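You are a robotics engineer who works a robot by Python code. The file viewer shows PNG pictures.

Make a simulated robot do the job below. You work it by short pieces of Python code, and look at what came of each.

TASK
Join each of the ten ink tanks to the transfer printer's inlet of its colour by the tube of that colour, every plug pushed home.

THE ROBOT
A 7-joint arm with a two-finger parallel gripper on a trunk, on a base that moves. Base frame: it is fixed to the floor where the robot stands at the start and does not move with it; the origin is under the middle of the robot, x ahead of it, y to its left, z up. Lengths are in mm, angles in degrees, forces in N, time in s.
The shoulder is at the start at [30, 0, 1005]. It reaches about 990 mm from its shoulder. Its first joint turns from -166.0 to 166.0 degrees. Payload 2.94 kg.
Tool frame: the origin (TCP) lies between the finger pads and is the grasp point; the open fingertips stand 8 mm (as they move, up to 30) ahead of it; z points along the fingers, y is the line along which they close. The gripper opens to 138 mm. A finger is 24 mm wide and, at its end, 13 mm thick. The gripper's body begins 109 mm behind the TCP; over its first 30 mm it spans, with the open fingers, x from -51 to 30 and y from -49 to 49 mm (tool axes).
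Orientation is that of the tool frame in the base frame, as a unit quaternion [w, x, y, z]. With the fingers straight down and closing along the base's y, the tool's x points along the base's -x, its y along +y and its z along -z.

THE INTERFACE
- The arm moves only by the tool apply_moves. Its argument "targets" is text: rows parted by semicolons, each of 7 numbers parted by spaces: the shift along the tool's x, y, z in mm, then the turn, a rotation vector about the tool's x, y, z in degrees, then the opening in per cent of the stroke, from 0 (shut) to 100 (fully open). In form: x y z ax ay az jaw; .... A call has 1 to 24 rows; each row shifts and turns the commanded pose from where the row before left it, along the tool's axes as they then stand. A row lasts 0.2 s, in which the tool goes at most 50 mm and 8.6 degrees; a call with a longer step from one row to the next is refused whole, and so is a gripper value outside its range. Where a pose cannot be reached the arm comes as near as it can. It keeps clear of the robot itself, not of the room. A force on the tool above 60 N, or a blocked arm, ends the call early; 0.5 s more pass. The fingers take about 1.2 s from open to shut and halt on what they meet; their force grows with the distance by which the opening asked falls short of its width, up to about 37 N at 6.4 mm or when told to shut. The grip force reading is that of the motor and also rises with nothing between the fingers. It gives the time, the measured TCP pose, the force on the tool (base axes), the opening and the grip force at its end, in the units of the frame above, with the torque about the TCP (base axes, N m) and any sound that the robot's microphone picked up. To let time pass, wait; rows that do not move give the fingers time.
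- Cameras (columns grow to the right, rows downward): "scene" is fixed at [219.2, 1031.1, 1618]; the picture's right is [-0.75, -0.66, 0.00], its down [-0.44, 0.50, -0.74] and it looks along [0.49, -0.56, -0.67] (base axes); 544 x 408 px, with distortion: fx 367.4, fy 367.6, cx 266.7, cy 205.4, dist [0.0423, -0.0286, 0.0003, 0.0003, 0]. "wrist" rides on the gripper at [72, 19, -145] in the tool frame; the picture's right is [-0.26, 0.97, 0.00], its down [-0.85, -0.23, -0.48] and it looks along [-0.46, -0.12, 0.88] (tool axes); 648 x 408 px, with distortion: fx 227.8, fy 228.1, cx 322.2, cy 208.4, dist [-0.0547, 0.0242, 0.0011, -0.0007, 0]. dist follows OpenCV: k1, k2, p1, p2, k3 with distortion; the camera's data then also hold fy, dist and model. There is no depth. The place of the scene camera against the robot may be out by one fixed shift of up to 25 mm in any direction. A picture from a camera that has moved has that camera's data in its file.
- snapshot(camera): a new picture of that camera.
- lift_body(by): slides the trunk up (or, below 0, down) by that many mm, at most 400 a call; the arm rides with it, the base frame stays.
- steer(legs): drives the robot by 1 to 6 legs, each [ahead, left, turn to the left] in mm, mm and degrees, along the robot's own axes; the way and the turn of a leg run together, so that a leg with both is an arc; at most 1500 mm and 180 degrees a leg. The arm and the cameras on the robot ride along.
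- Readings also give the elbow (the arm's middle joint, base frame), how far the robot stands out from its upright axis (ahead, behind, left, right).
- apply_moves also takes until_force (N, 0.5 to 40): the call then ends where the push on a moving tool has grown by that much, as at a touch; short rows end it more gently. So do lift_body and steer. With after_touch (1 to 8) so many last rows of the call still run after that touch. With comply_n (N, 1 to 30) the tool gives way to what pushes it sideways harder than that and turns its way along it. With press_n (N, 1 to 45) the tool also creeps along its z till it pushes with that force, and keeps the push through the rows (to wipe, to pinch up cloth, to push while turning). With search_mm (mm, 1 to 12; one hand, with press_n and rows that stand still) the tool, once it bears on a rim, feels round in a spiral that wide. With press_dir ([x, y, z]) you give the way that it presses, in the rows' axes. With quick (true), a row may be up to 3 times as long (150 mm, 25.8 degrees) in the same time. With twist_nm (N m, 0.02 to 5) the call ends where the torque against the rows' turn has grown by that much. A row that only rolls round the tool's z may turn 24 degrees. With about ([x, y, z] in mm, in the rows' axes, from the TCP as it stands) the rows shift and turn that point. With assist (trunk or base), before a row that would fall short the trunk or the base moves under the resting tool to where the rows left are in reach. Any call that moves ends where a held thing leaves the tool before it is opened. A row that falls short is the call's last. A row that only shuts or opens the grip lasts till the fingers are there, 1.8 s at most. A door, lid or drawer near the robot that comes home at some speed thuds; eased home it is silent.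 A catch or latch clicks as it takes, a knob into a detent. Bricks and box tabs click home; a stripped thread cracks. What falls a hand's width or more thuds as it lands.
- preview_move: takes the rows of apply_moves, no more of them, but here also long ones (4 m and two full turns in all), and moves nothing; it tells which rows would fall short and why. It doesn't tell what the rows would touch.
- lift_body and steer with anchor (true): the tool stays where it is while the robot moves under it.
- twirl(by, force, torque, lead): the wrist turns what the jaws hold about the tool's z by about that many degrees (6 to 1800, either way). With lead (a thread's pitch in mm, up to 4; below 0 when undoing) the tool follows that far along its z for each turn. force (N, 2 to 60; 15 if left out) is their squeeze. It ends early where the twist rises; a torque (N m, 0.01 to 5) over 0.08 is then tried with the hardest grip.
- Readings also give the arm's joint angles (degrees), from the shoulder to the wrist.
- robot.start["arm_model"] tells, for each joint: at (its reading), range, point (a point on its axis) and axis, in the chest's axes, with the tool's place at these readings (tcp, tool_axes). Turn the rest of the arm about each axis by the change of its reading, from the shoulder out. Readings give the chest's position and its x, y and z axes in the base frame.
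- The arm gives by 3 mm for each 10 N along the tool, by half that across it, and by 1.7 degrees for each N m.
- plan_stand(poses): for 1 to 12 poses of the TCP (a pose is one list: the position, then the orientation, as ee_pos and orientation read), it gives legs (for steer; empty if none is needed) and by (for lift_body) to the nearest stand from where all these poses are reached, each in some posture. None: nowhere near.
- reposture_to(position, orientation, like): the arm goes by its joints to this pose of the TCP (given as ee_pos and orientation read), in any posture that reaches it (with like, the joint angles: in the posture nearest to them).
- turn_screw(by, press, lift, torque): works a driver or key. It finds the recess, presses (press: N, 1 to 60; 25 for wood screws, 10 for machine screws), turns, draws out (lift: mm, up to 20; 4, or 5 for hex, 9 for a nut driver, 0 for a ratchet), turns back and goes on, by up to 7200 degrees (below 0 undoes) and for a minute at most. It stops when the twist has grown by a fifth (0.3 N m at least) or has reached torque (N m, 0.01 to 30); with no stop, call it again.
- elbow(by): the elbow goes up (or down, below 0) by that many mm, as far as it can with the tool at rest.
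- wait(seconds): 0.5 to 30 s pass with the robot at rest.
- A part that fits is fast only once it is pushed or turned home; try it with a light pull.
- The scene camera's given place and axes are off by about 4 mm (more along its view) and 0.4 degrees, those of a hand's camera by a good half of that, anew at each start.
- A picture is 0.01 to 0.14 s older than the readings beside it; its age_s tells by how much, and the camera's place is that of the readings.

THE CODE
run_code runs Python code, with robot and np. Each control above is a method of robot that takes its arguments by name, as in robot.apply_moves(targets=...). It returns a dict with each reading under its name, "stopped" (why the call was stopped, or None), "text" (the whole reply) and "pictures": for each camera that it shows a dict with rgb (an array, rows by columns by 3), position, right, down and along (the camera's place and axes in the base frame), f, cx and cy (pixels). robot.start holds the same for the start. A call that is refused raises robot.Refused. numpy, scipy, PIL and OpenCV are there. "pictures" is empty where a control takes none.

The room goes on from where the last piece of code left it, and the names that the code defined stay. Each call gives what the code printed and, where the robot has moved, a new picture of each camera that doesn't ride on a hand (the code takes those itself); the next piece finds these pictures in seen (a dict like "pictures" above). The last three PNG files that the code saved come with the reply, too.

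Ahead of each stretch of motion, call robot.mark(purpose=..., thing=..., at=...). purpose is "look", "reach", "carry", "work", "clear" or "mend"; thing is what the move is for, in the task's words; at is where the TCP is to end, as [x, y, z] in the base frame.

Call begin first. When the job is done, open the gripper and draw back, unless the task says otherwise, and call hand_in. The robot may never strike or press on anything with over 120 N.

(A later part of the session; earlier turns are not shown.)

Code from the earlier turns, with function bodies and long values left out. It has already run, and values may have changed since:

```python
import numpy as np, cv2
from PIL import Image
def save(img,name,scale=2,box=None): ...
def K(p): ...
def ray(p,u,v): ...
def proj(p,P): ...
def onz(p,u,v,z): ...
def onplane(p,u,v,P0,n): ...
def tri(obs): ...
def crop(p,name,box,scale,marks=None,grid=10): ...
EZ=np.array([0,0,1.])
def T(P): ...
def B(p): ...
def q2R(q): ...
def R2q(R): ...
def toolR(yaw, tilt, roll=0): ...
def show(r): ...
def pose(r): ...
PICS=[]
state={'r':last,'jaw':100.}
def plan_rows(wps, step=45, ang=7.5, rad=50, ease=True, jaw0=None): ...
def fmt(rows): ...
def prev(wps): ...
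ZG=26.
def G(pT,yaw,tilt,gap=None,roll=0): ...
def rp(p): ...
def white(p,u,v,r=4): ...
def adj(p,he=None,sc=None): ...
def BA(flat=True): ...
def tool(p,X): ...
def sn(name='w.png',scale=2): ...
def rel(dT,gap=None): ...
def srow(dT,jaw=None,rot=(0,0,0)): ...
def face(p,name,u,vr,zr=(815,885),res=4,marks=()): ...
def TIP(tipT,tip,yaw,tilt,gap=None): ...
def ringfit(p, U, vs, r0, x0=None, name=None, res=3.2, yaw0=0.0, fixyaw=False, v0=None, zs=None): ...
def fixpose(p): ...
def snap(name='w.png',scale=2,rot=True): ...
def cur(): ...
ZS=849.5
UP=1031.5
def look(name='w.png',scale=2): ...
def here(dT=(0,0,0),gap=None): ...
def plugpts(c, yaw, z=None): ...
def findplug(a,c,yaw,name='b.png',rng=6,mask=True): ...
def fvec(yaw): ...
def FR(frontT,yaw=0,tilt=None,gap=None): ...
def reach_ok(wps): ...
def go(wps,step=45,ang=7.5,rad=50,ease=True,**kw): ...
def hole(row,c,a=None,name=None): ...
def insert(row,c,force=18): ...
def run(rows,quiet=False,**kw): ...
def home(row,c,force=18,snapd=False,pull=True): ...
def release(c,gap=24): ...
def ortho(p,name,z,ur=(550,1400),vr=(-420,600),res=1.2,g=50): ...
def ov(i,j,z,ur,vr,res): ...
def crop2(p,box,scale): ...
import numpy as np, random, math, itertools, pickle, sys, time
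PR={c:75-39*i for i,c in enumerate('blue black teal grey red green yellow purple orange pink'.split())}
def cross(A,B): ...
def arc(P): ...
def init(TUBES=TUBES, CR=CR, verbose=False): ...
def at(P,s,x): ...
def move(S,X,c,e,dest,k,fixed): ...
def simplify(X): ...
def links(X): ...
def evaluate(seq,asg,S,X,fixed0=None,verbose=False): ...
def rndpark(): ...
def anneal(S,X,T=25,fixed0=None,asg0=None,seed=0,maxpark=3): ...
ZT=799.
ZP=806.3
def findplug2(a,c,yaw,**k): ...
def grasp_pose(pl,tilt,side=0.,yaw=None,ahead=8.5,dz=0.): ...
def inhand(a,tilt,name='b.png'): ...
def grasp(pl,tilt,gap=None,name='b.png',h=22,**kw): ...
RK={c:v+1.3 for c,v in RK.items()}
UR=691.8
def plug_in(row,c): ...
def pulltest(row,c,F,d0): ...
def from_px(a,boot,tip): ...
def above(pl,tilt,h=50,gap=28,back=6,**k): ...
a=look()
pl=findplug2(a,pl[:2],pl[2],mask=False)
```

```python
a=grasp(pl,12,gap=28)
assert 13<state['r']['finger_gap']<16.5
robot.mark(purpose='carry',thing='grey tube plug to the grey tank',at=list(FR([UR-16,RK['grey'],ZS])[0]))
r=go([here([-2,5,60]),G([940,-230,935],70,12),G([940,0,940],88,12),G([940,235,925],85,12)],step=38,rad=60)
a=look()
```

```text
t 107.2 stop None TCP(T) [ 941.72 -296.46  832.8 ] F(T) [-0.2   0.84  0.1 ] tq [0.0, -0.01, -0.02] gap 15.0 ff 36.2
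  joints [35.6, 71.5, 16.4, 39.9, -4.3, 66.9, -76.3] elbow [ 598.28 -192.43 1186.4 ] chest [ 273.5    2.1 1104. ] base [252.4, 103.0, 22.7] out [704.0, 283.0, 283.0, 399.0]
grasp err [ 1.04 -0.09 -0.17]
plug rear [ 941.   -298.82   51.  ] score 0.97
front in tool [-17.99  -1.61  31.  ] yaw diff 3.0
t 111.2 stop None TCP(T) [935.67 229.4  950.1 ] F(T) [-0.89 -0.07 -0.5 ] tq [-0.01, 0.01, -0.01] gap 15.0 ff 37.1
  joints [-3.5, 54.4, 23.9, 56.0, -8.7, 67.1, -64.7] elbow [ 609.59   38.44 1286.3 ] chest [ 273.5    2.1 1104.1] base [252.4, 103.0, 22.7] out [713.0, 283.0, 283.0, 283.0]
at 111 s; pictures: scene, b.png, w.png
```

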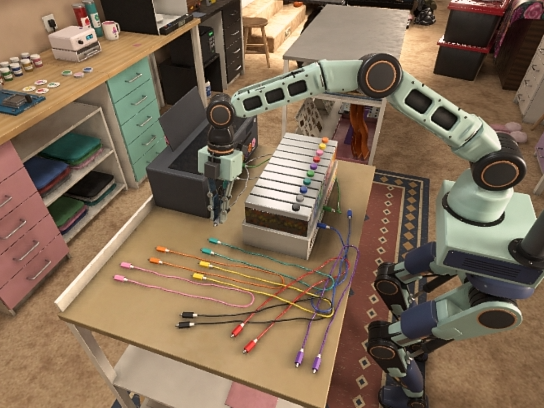

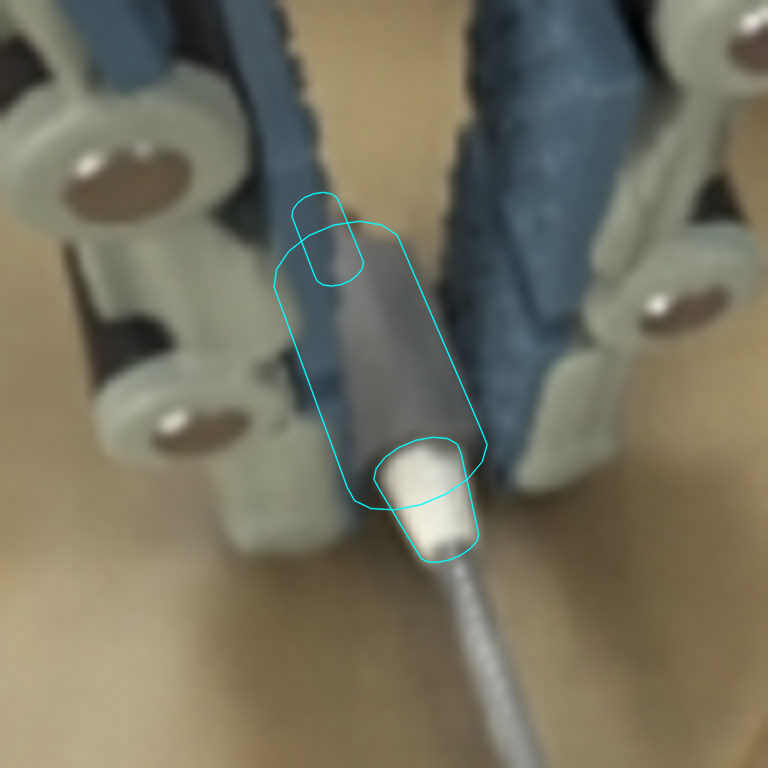

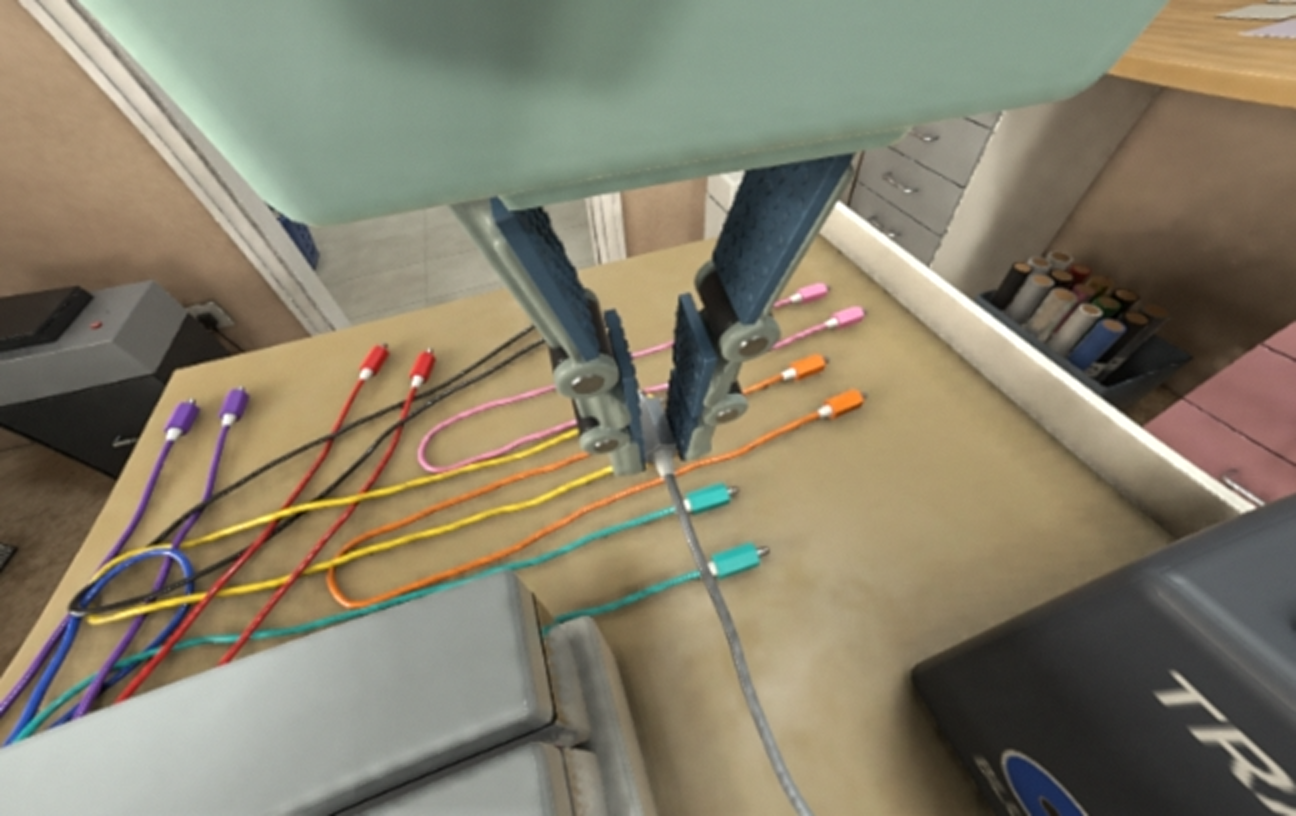

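```python
crop(adj(seen['scene']),'a.png',(190,125,300,240),9)
r=go([G([860,250,915],60,12),G([700,250,895],15,12),G([645,215,885],0,12)],step=35,rad=50)
a=look()
s_=robot.snapshot(camera='scene')['pictures']['scene'];crop(adj(s_),'b.png',(190,125,370,280),7)
```

```text
>> ['stopped in row 13: the held thing left the tool; the commanded pose is now the measured one']
t 114.5 stop stopped in row 13: the held thing left the tool; the commanded pose is now the measured one TCP(T) [638.48 213.79 910.3 ] F(T) [ 0.05 -1.21 -0.4 ] tq [-0.02, 0.02, 0.04] gap 0.1 ff 29.5
  joints [-43.2, 14.6, -7.2, 130.4, -12.6, 26.3, 48.2] elbow [ 394.4    85.91 1444.2 ] chest [ 273.54    2.19 1104.  ] base [252.4, 103.0, 22.7] out [394.0, 283.0, 283.0, 283.0]
at 115 s; pictures: scene, a.png, w.png, b.png
```

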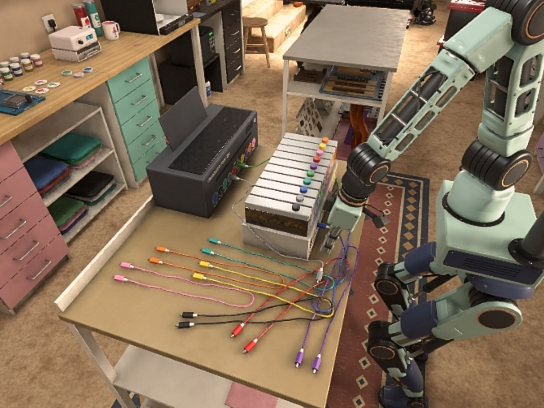

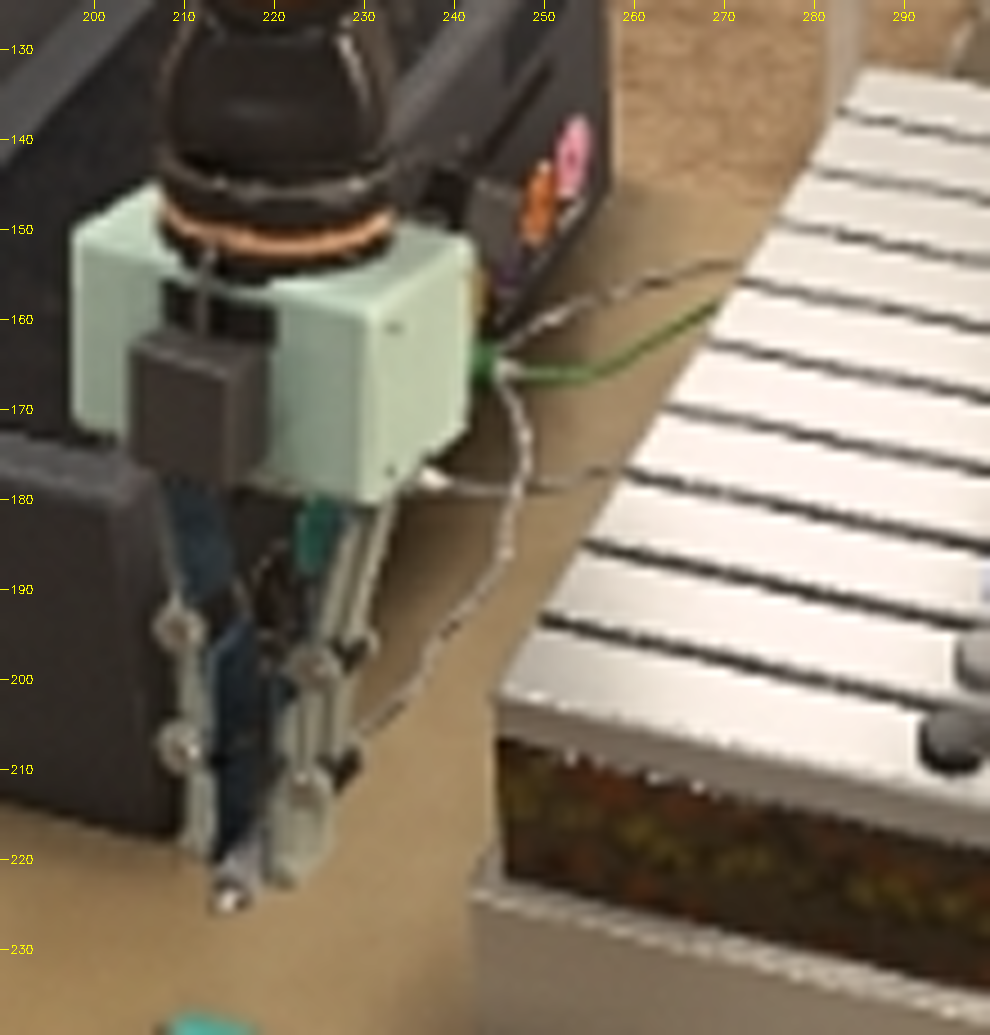

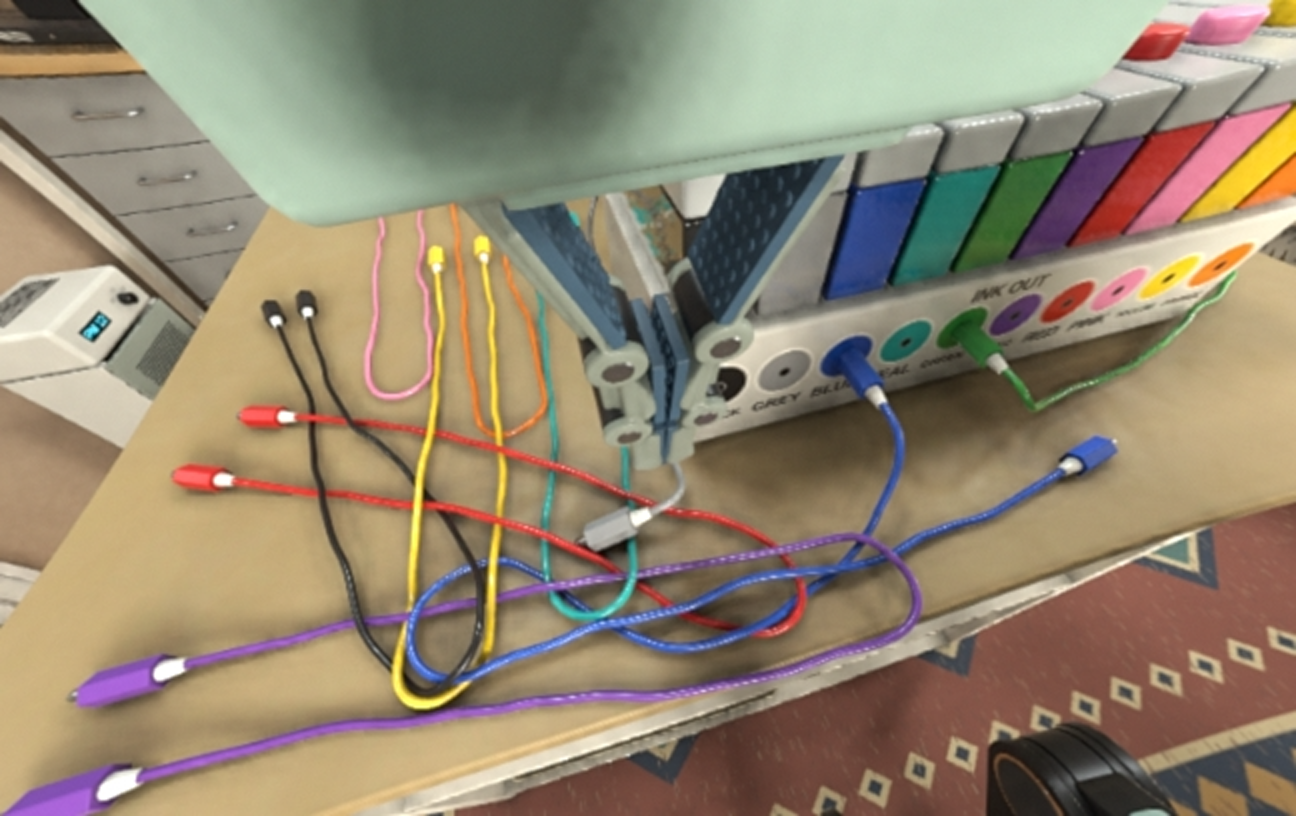

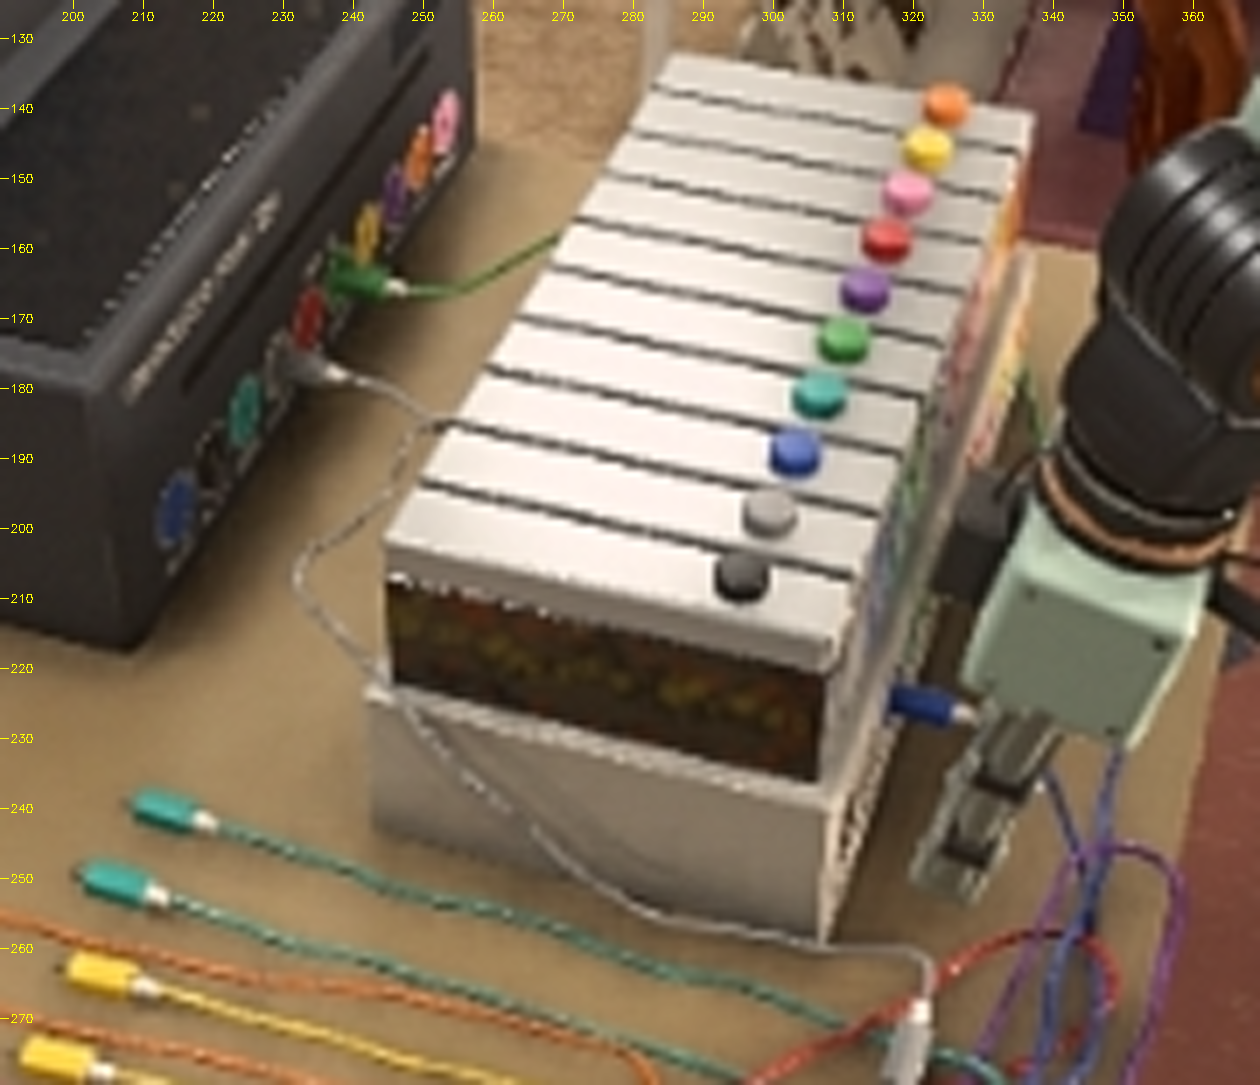

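```python
print(state['r']['text'])
s_=adj(s_)
crop(a,'a.png',(275,225,355,300),12)
crop(s_,'b.png',(300,250,345,295),18)
```

```text
clock: 114.5
ee_pos: [511.9, 437.4, 910.3]
orientation: [0.102, -0.187, 0.977, 0.018]
wrist_force: [0.5, -1.1, -0.4]
torque: [-0.02, 0.02, 0.04]
finger_gap: 0.1
finger_force: 29.5
joint angles: [-43.2, 14.6, -7.2, 130.4, -12.6, 26.3, 48.2]
elbow: [333.5, 227.4, 1444.2]
joints allow a turn about the tool's z of: [190.0, -270.0]
trunk travel left (down, up): [-324.0, 129.0]
robot x, y, heading: [252.4, 103.0, 22.7]
stands out: [394.0, 283.0, 283.0, 283.0]
chest position: [252.8, 104.5, 1104.0]
chest axes: [[0.9228, 0.3852, -0.0001], [-0.3852, 0.9228, -0.0001], [0.0, 0.0001, 1.0]]
stopped in row 13: the held thing left the tool; the commanded pose is now the measured one
at 115 s; pictures: a.png, b.png
```

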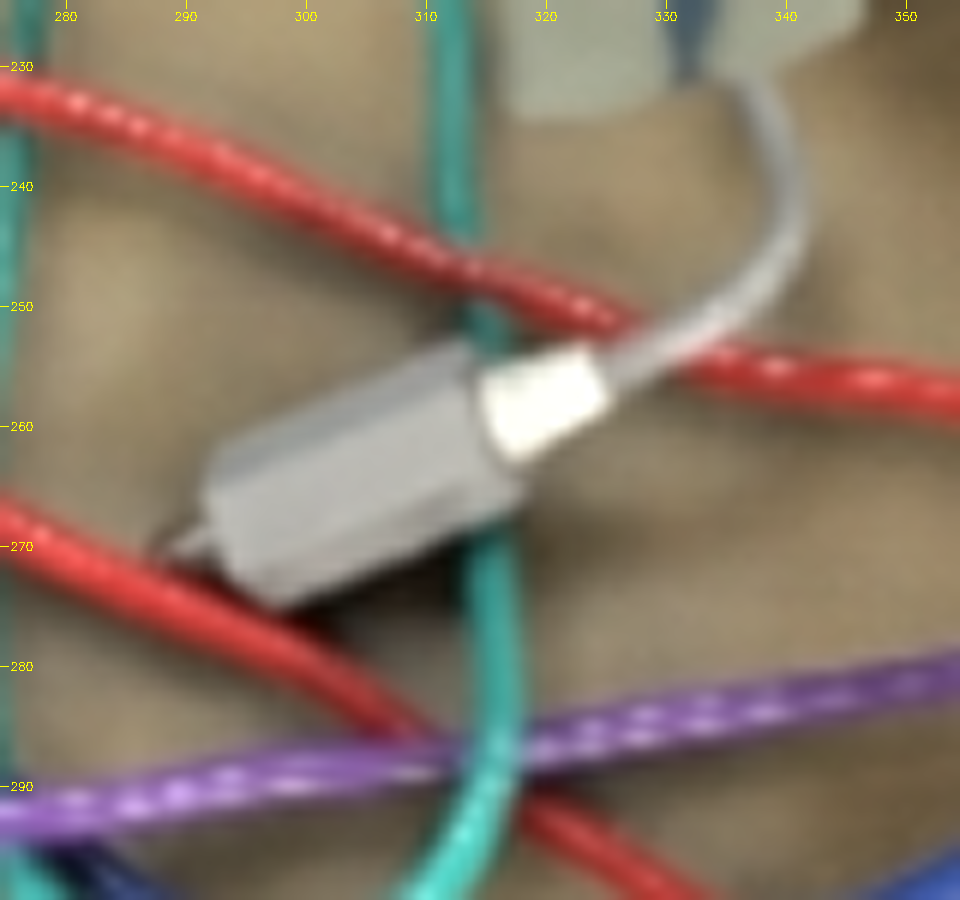

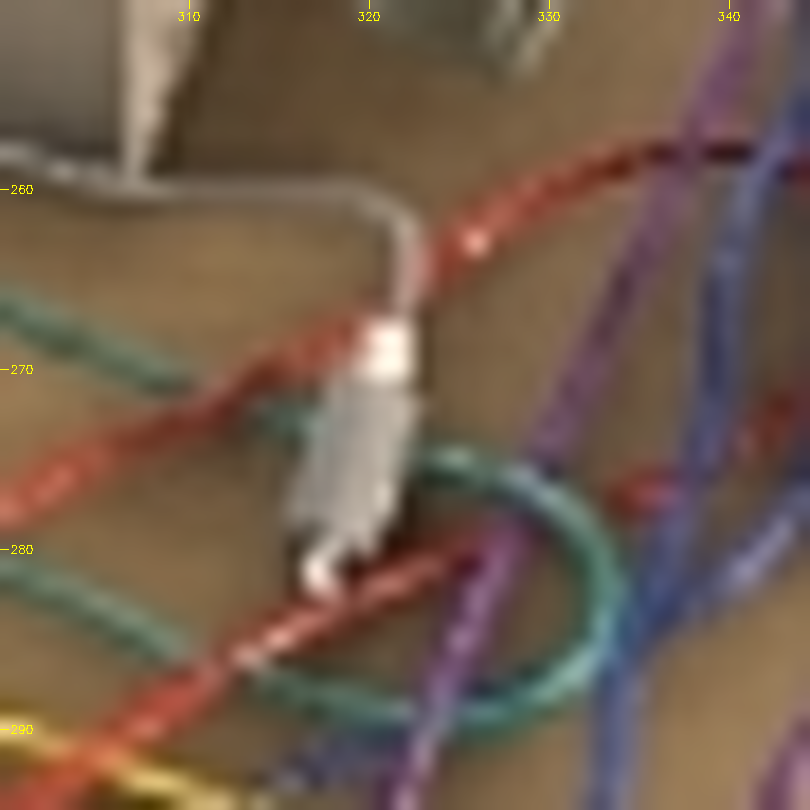

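```python
ref=tri([(a,*white(a,143.5,208.3)),(s_,*white(s_,245.5,322.3,3))]);print('red boot ref',T(ref[0]),ref[1])
b_=tri([(a,319.6,257.8),(s_,321,268.9)]);t_=tri([(a,289.5,270),(s_,317.2,281.6)]);c_=tri([(a,305,264),(s_,319.1,275.2)])
for x in(b_,c_,t_):print(T(x[0]),x[1])
d=T(t_[0]-b_[0]);print(np.degrees(np.arctan2(d[1],d[0])),np.degrees(np.arcsin(d[2]/np.linalg.norm(d))),np.linalg.norm(d))
```

```text
red boot ref [791.09 444.64 807.65] [array([ 0. , -0.1]), array([0. , 0.1])]
[646.28 225.03 817.08] [array([ 0.1, -0.7]), array([0.2, 0.2])]
[647.21 241.57 809.59] [array([ 0.1, -0.5]), array([0.1, 0.1])]
[647.85 259.45 803.74] [array([ 0.1, -0.4]), array([0.1, 0.1])]
87.3805726966587 -21.17036788229728 36.94694564233997
at 115 s; pictures: none, as the robot has not moved
```

```python
fdir=d/np.linalg.norm(d);rear=T(c_[0])-fdir*13.3
Rg=toolR(87.4,-15);Pg=B(rear+fdir*7.5)-Rg[:,2]*24.7+Rg[:,1]*1.8
robot.mark(purpose='mend',thing='grey tube plug, pick it up again',at=list(Pg))
state['jaw']=0.
r=go([(Pg-Rg[:,2]*38,Rg,24)],step=30)
a=look()
def plug3d(a,rear,f,name='b.png'):
    l=np.cross(EZ,f);l/=np.linalg.norm(l);n=np.cross(f,l);an=np.linspace(0,2*np.pi,16,endpoint=False);ring=np.outer(np.cos(an),l)+np.outer(np.sin(an),n)
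    ctr=proj(a,B(rear+f*9));h=48;x0,y0=int(ctr[0]-h),int(ctr[1]-h);o=cv2.resize(a['rgb'][y0:y0+2*h,x0:x0+2*h],None,fx=8,fy=8,interpolation=cv2.INTER_CUBIC)
    for sp in (((0,7.4),(26,7.4)),((0,4.6),(-9.5,3.1)),((26,2.8),(35,2.8))):
        Pw=B(np.vstack([rear+f*s+ring*r_ for s,r_ in sp]));cv2.polylines(o,[cv2.convexHull((((proj(a,Pw)-[x0,y0]+.5)*8-.5)*16).astype(np.int32))],True,(0,255,255),1,cv2.LINE_AA,shift=4)
    Image.fromarray(o).save(name)
plug3d(a,rear,fdir)
```

```text
t 118.2 stop None TCP(T) [644.74 251.71 871.8 ] F(T) [-0.61 -0.18 -0.2 ] tq [-0.01, -0.02, -0.03] gap 22.7 ff 0.1
  joints [-31.1, 33.9, 13.9, 108.2, -23.2, 52.4, -27.3] elbow [ 493.34  128.44 1383.4 ] chest [ 273.41    2.13 1104.1 ] base [252.4, 103.0, 22.7] out [428.0, 283.0, 372.0, 283.0]
at 118 s; pictures: scene, w.png, b.png
```

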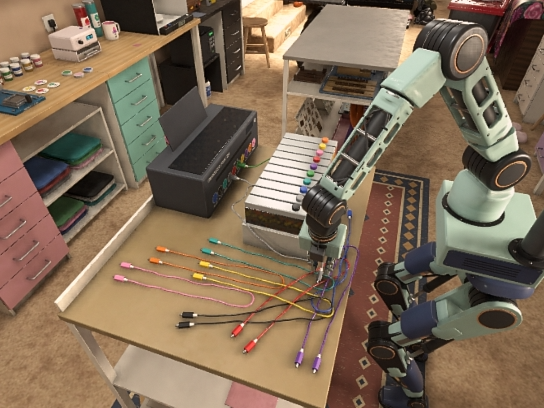

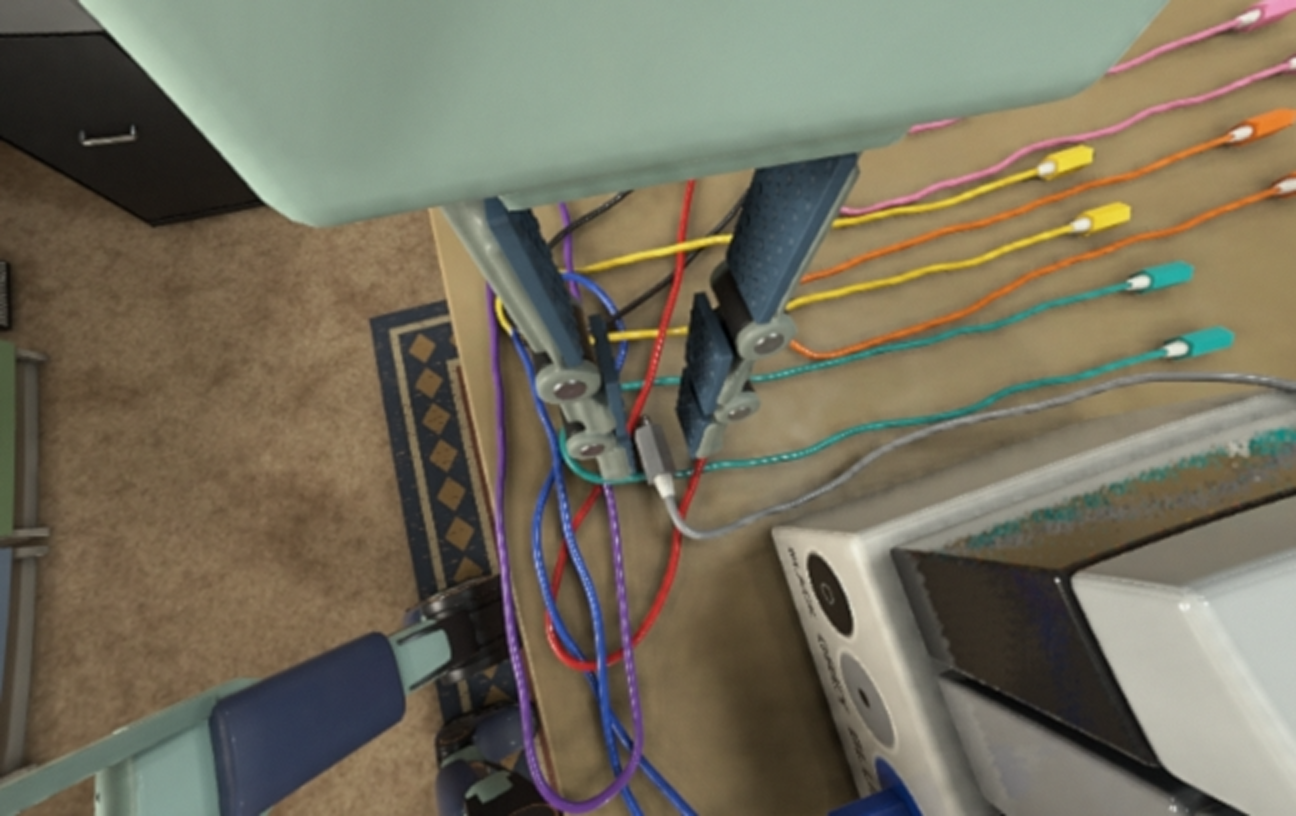

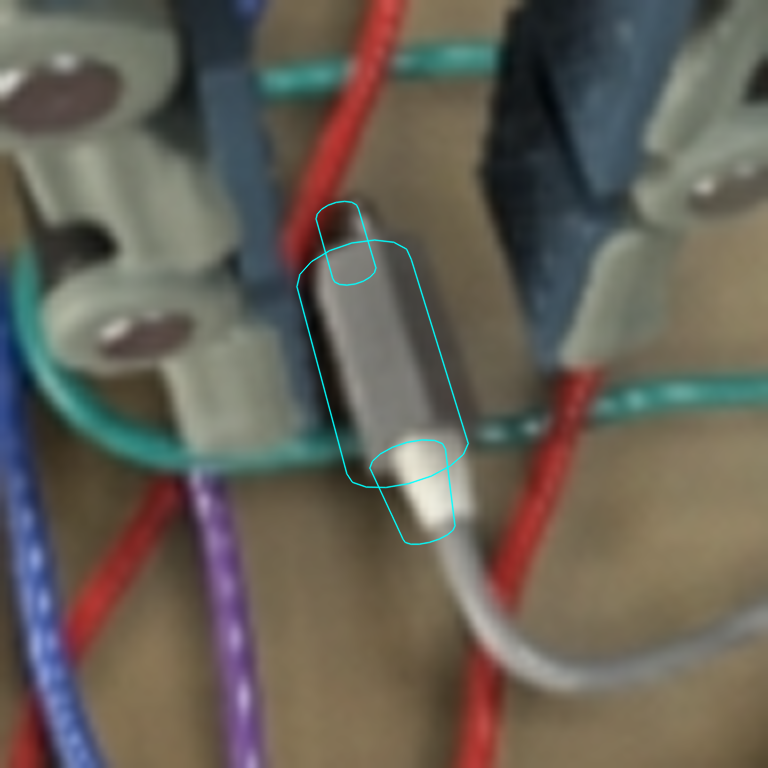

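```python
ap=adj(rp(PICS[[i for i,p in enumerate(PICS) if abs(p['gap']-0.1)<.05][-1]]))
ctr=proj(a,B(rear+fdir*9));x0,y0=int(ctr[0]-48),int(ctr[1]-48);px=lambda X,Y:(x0+X/8-.5,y0+Y/8-.5)
b2=tri([(ap,319.6,257.8),(a,*px(436,485))]);c2=tri([(ap,305,264),(a,*px(396,355))]);t2=tri([(ap,289,270.3),(a,*px(360,222))])
for x in(b2,c2,t2):print(T(x[0]),x[1])
d=T(t2[0]-b2[0]);print(np.degrees(np.arctan2(d[1],d[0])),np.degrees(np.arcsin(d[2]/np.linalg.norm(d))),np.linalg.norm(d))
```

```text
[649.46 225.18 809.11] [array([-0.2,  0. ]), array([0. , 0.2])]
[650.03 242.13 802.61] [array([-0.2,  0. ]), array([0. , 0.2])]
[651.36 261.11 794.84] [array([-0.,  0.]), array([0., 0.])]
86.96431559914689 -21.63161526993949 38.71664780286689
at 118 s; pictures: none, as the robot has not moved
```

```python
cc=T(onz(a,*px(396,355),809.3));print(cc)
rear=cc-fdir*13.3
Pg=B(rear+fdir*7.5)-Rg[:,2]*24.7+Rg[:,1]*1.8
r=go([(Pg-Rg[:,2]*10,Rg,23)],step=20)
P,R=cur()
r=go([(Pg,Rg,23)],step=3,until_force=5)
r=run([[0,0,0,0,0,0,0]])
a=look();print(T(a['P']-Pg));plug3d(a,rear,fdir)
```

```text
[649.37 241.71 809.3 ]
t 119.2 stop None TCP(T) [646.42 244.12 846.2 ] F(T) [0.61 0.18 0.5 ] tq [-0.01, -0.01, 0.0] gap 22.7 ff 0.0
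  joints [-30.8, 36.5, 12.9, 109.2, -24.0, 48.7, -26.2] elbow [ 504.53  131.58 1375.4 ] chest [ 273.45    2.23 1104.1 ] base [252.4, 103.0, 22.7] out [432.0, 283.0, 363.0, 283.0]
t 120.4 stop None TCP(T) [646.63 240.37 836.5 ] F(T) [-0.27  1.19  1.2 ] tq [0.01, 0.03, -0.01] gap 22.7 ff 0.2
  joints [-30.7, 37.5, 12.6, 109.7, -24.8, 47.2, -26.3] elbow [ 509.44  135.2  1371.3 ] chest [ 273.41    2.13 1104.1 ] base [252.4, 103.0, 22.7] out [432.0, 283.0, 359.0, 283.0]
t 121.2 stop None TCP(T) [646.67 240.46 836.3 ] F(T) [-0.3   0.34  2.  ] tq [0.04, -0.01, -0.02] gap 14.0 ff 36.5
  joints [-31.2, 37.6, 12.3, 109.5, -25.0, 47.5, -25.8] elbow [ 510.81  138.86 1368.5 ] chest [ 273.33    1.95 1104.1 ] base [252.4, 103.0, 22.7] out [431.0, 283.0, 361.0, 283.0]
[-0.06 -0.79  0.08]
at 121 s; pictures: scene, w.png, b.png
```

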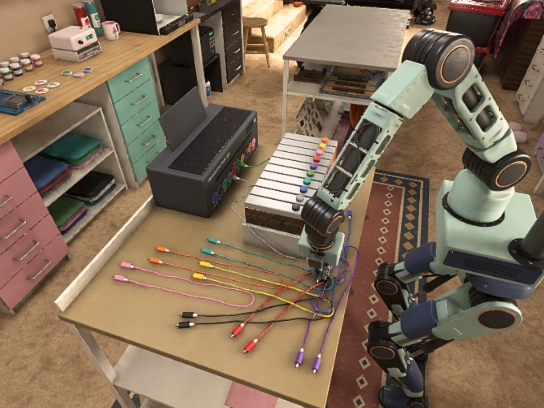

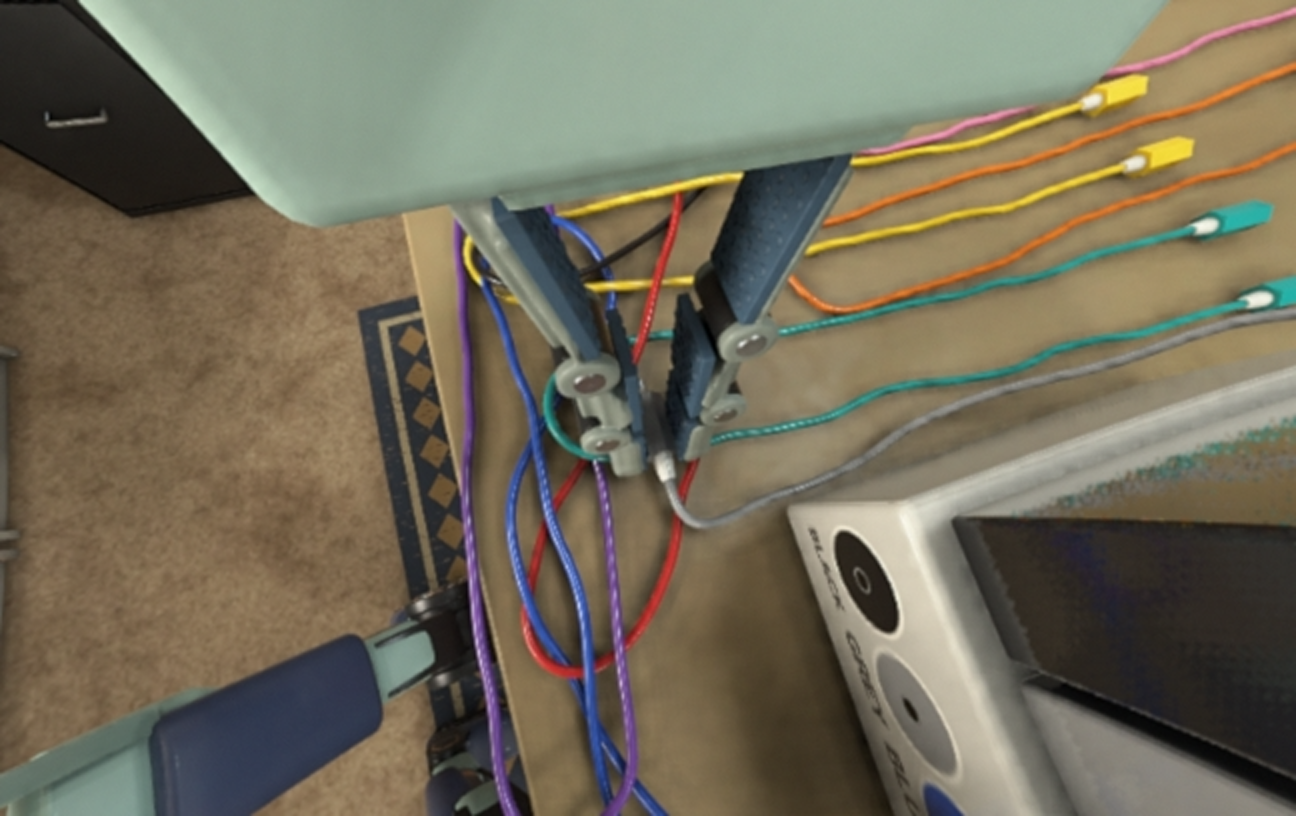

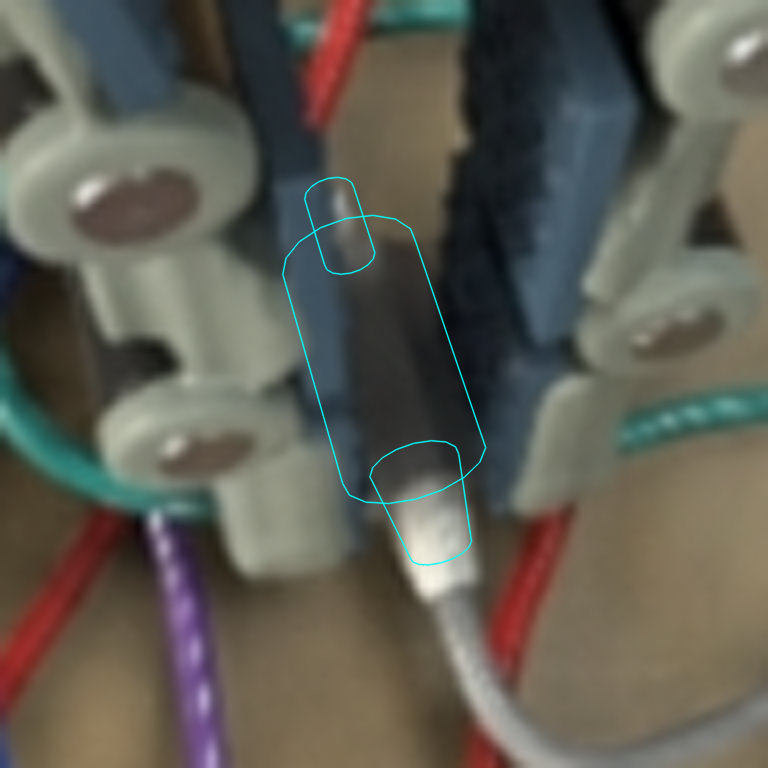

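```python
import time
print(ZG, ZP, ZT)
a=look('w.png')
s=adj(robot.snapshot(camera='scene')['pictures']['scene'])
Image.fromarray(cv2.resize(s['rgb'],None,fx=2.5,fy=2.5,interpolation=cv2.INTER_CUBIC)).save('s.png')
ortho(s,'o.png',803,ur=(540,1260),vr=(-360,580),res=1.5)
```

```text
26.0 806.3 799.0
at 121 s; pictures: w.png, s.png, o.png
```

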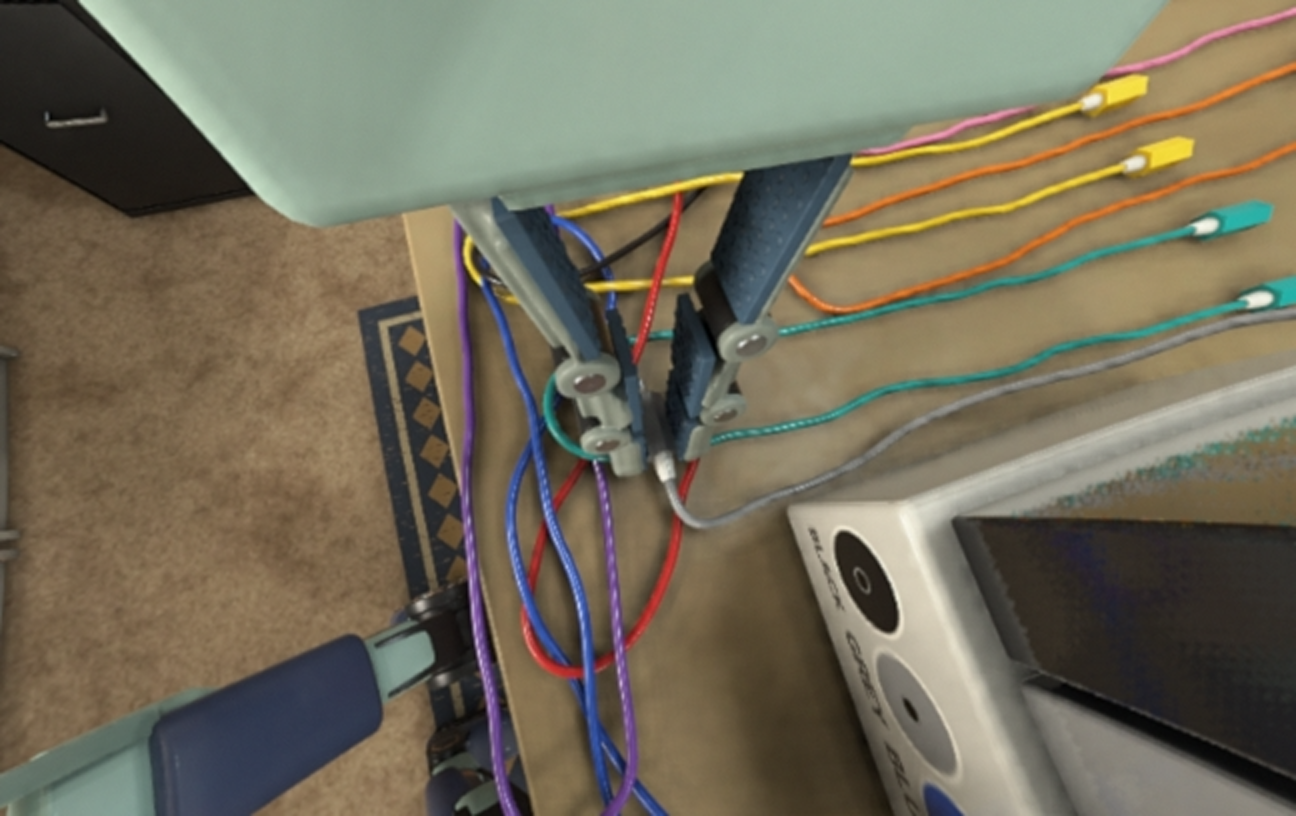

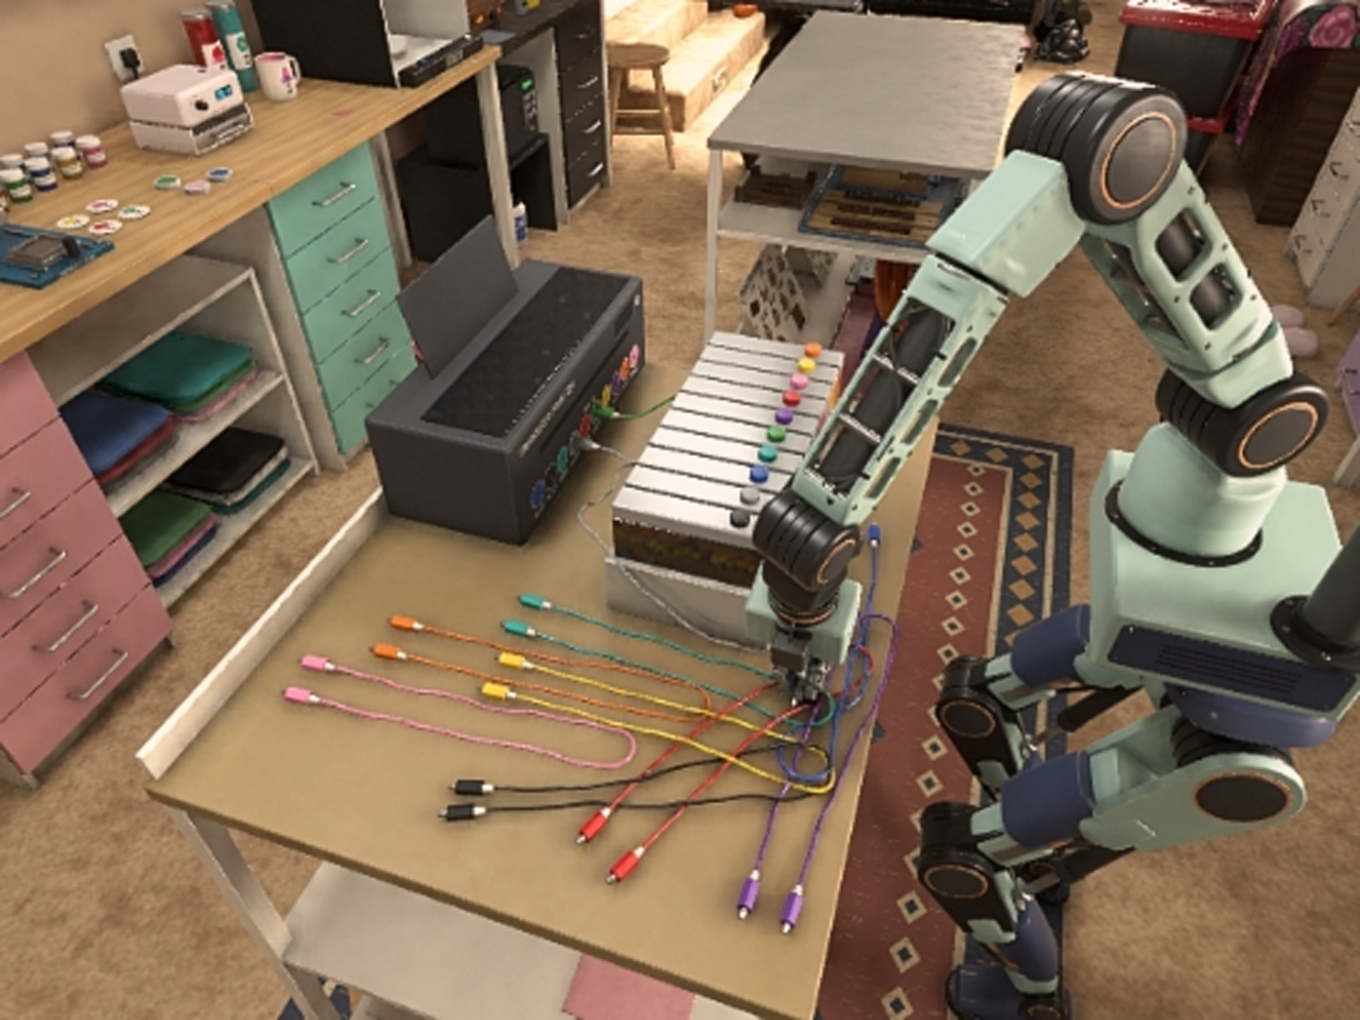

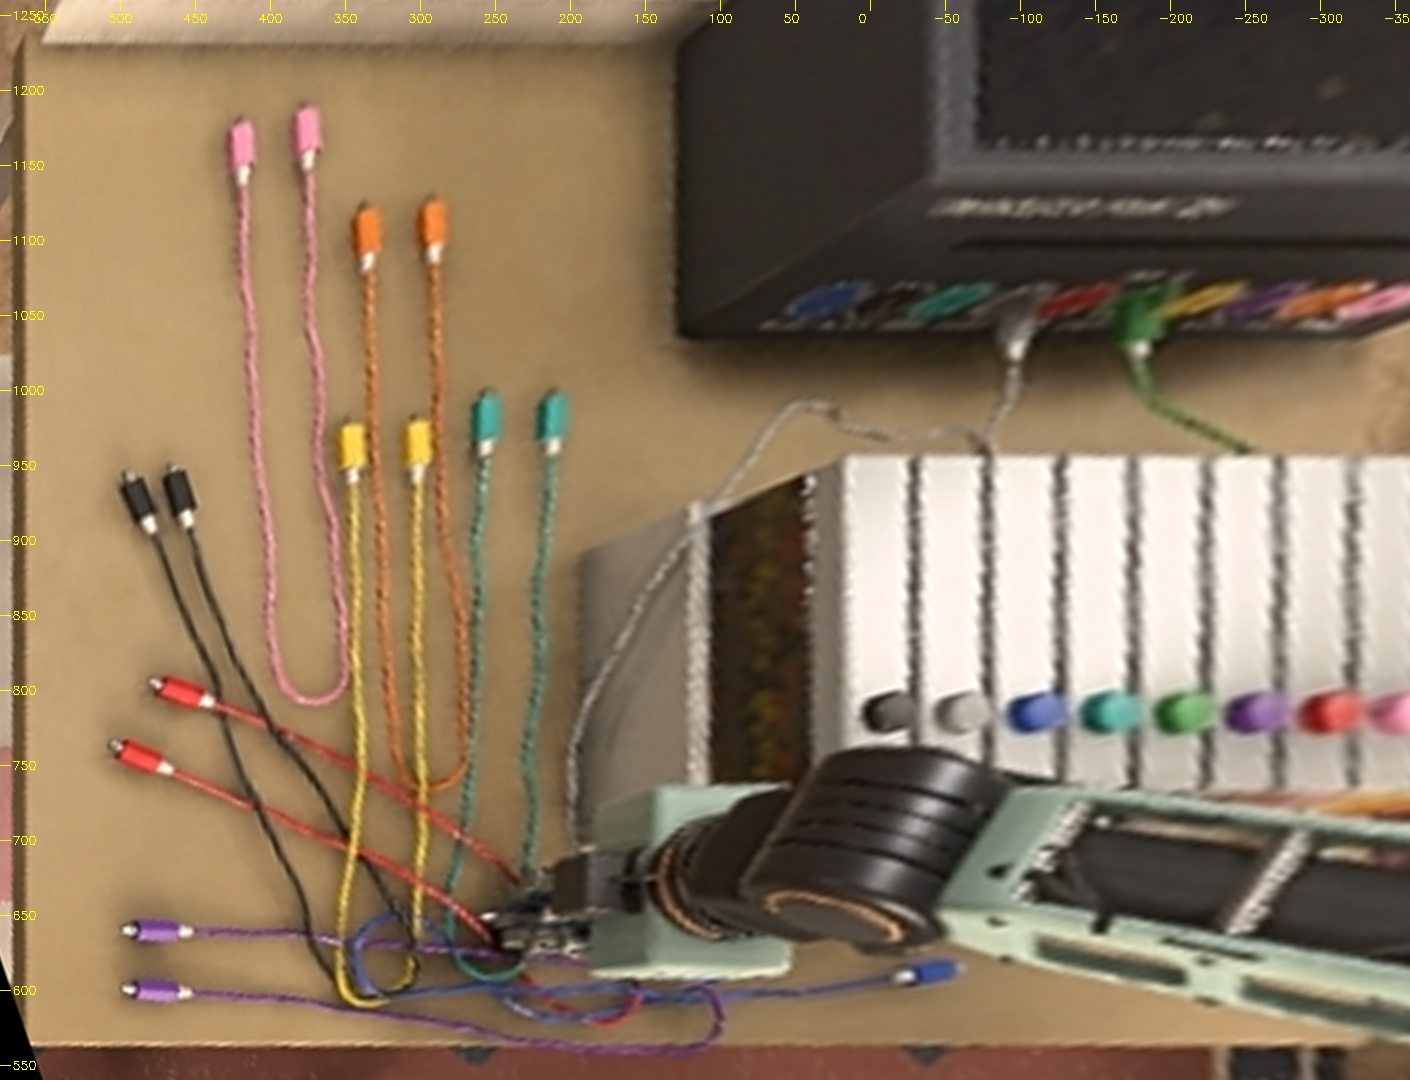

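```python
show(state['r'])
crop(a,'c.png',(280,160,390,280),9)
crop(s,'d.png',(200,140,340,280),8)
```

```text
t 121.2 stop None TCP(T) [646.67 240.46 836.3 ] F(T) [-0.3   0.34  2.  ] tq [0.04, -0.01, -0.02] gap 14.0 ff 36.5
  joints [-31.2, 37.6, 12.3, 109.5, -25.0, 47.5, -25.8] elbow [ 510.81  138.86 1368.5 ] chest [ 273.33    1.95 1104.1 ] base [252.4, 103.0, 22.7] out [431.0, 283.0, 361.0, 283.0]
at 121 s; pictures: c.png, d.png
```

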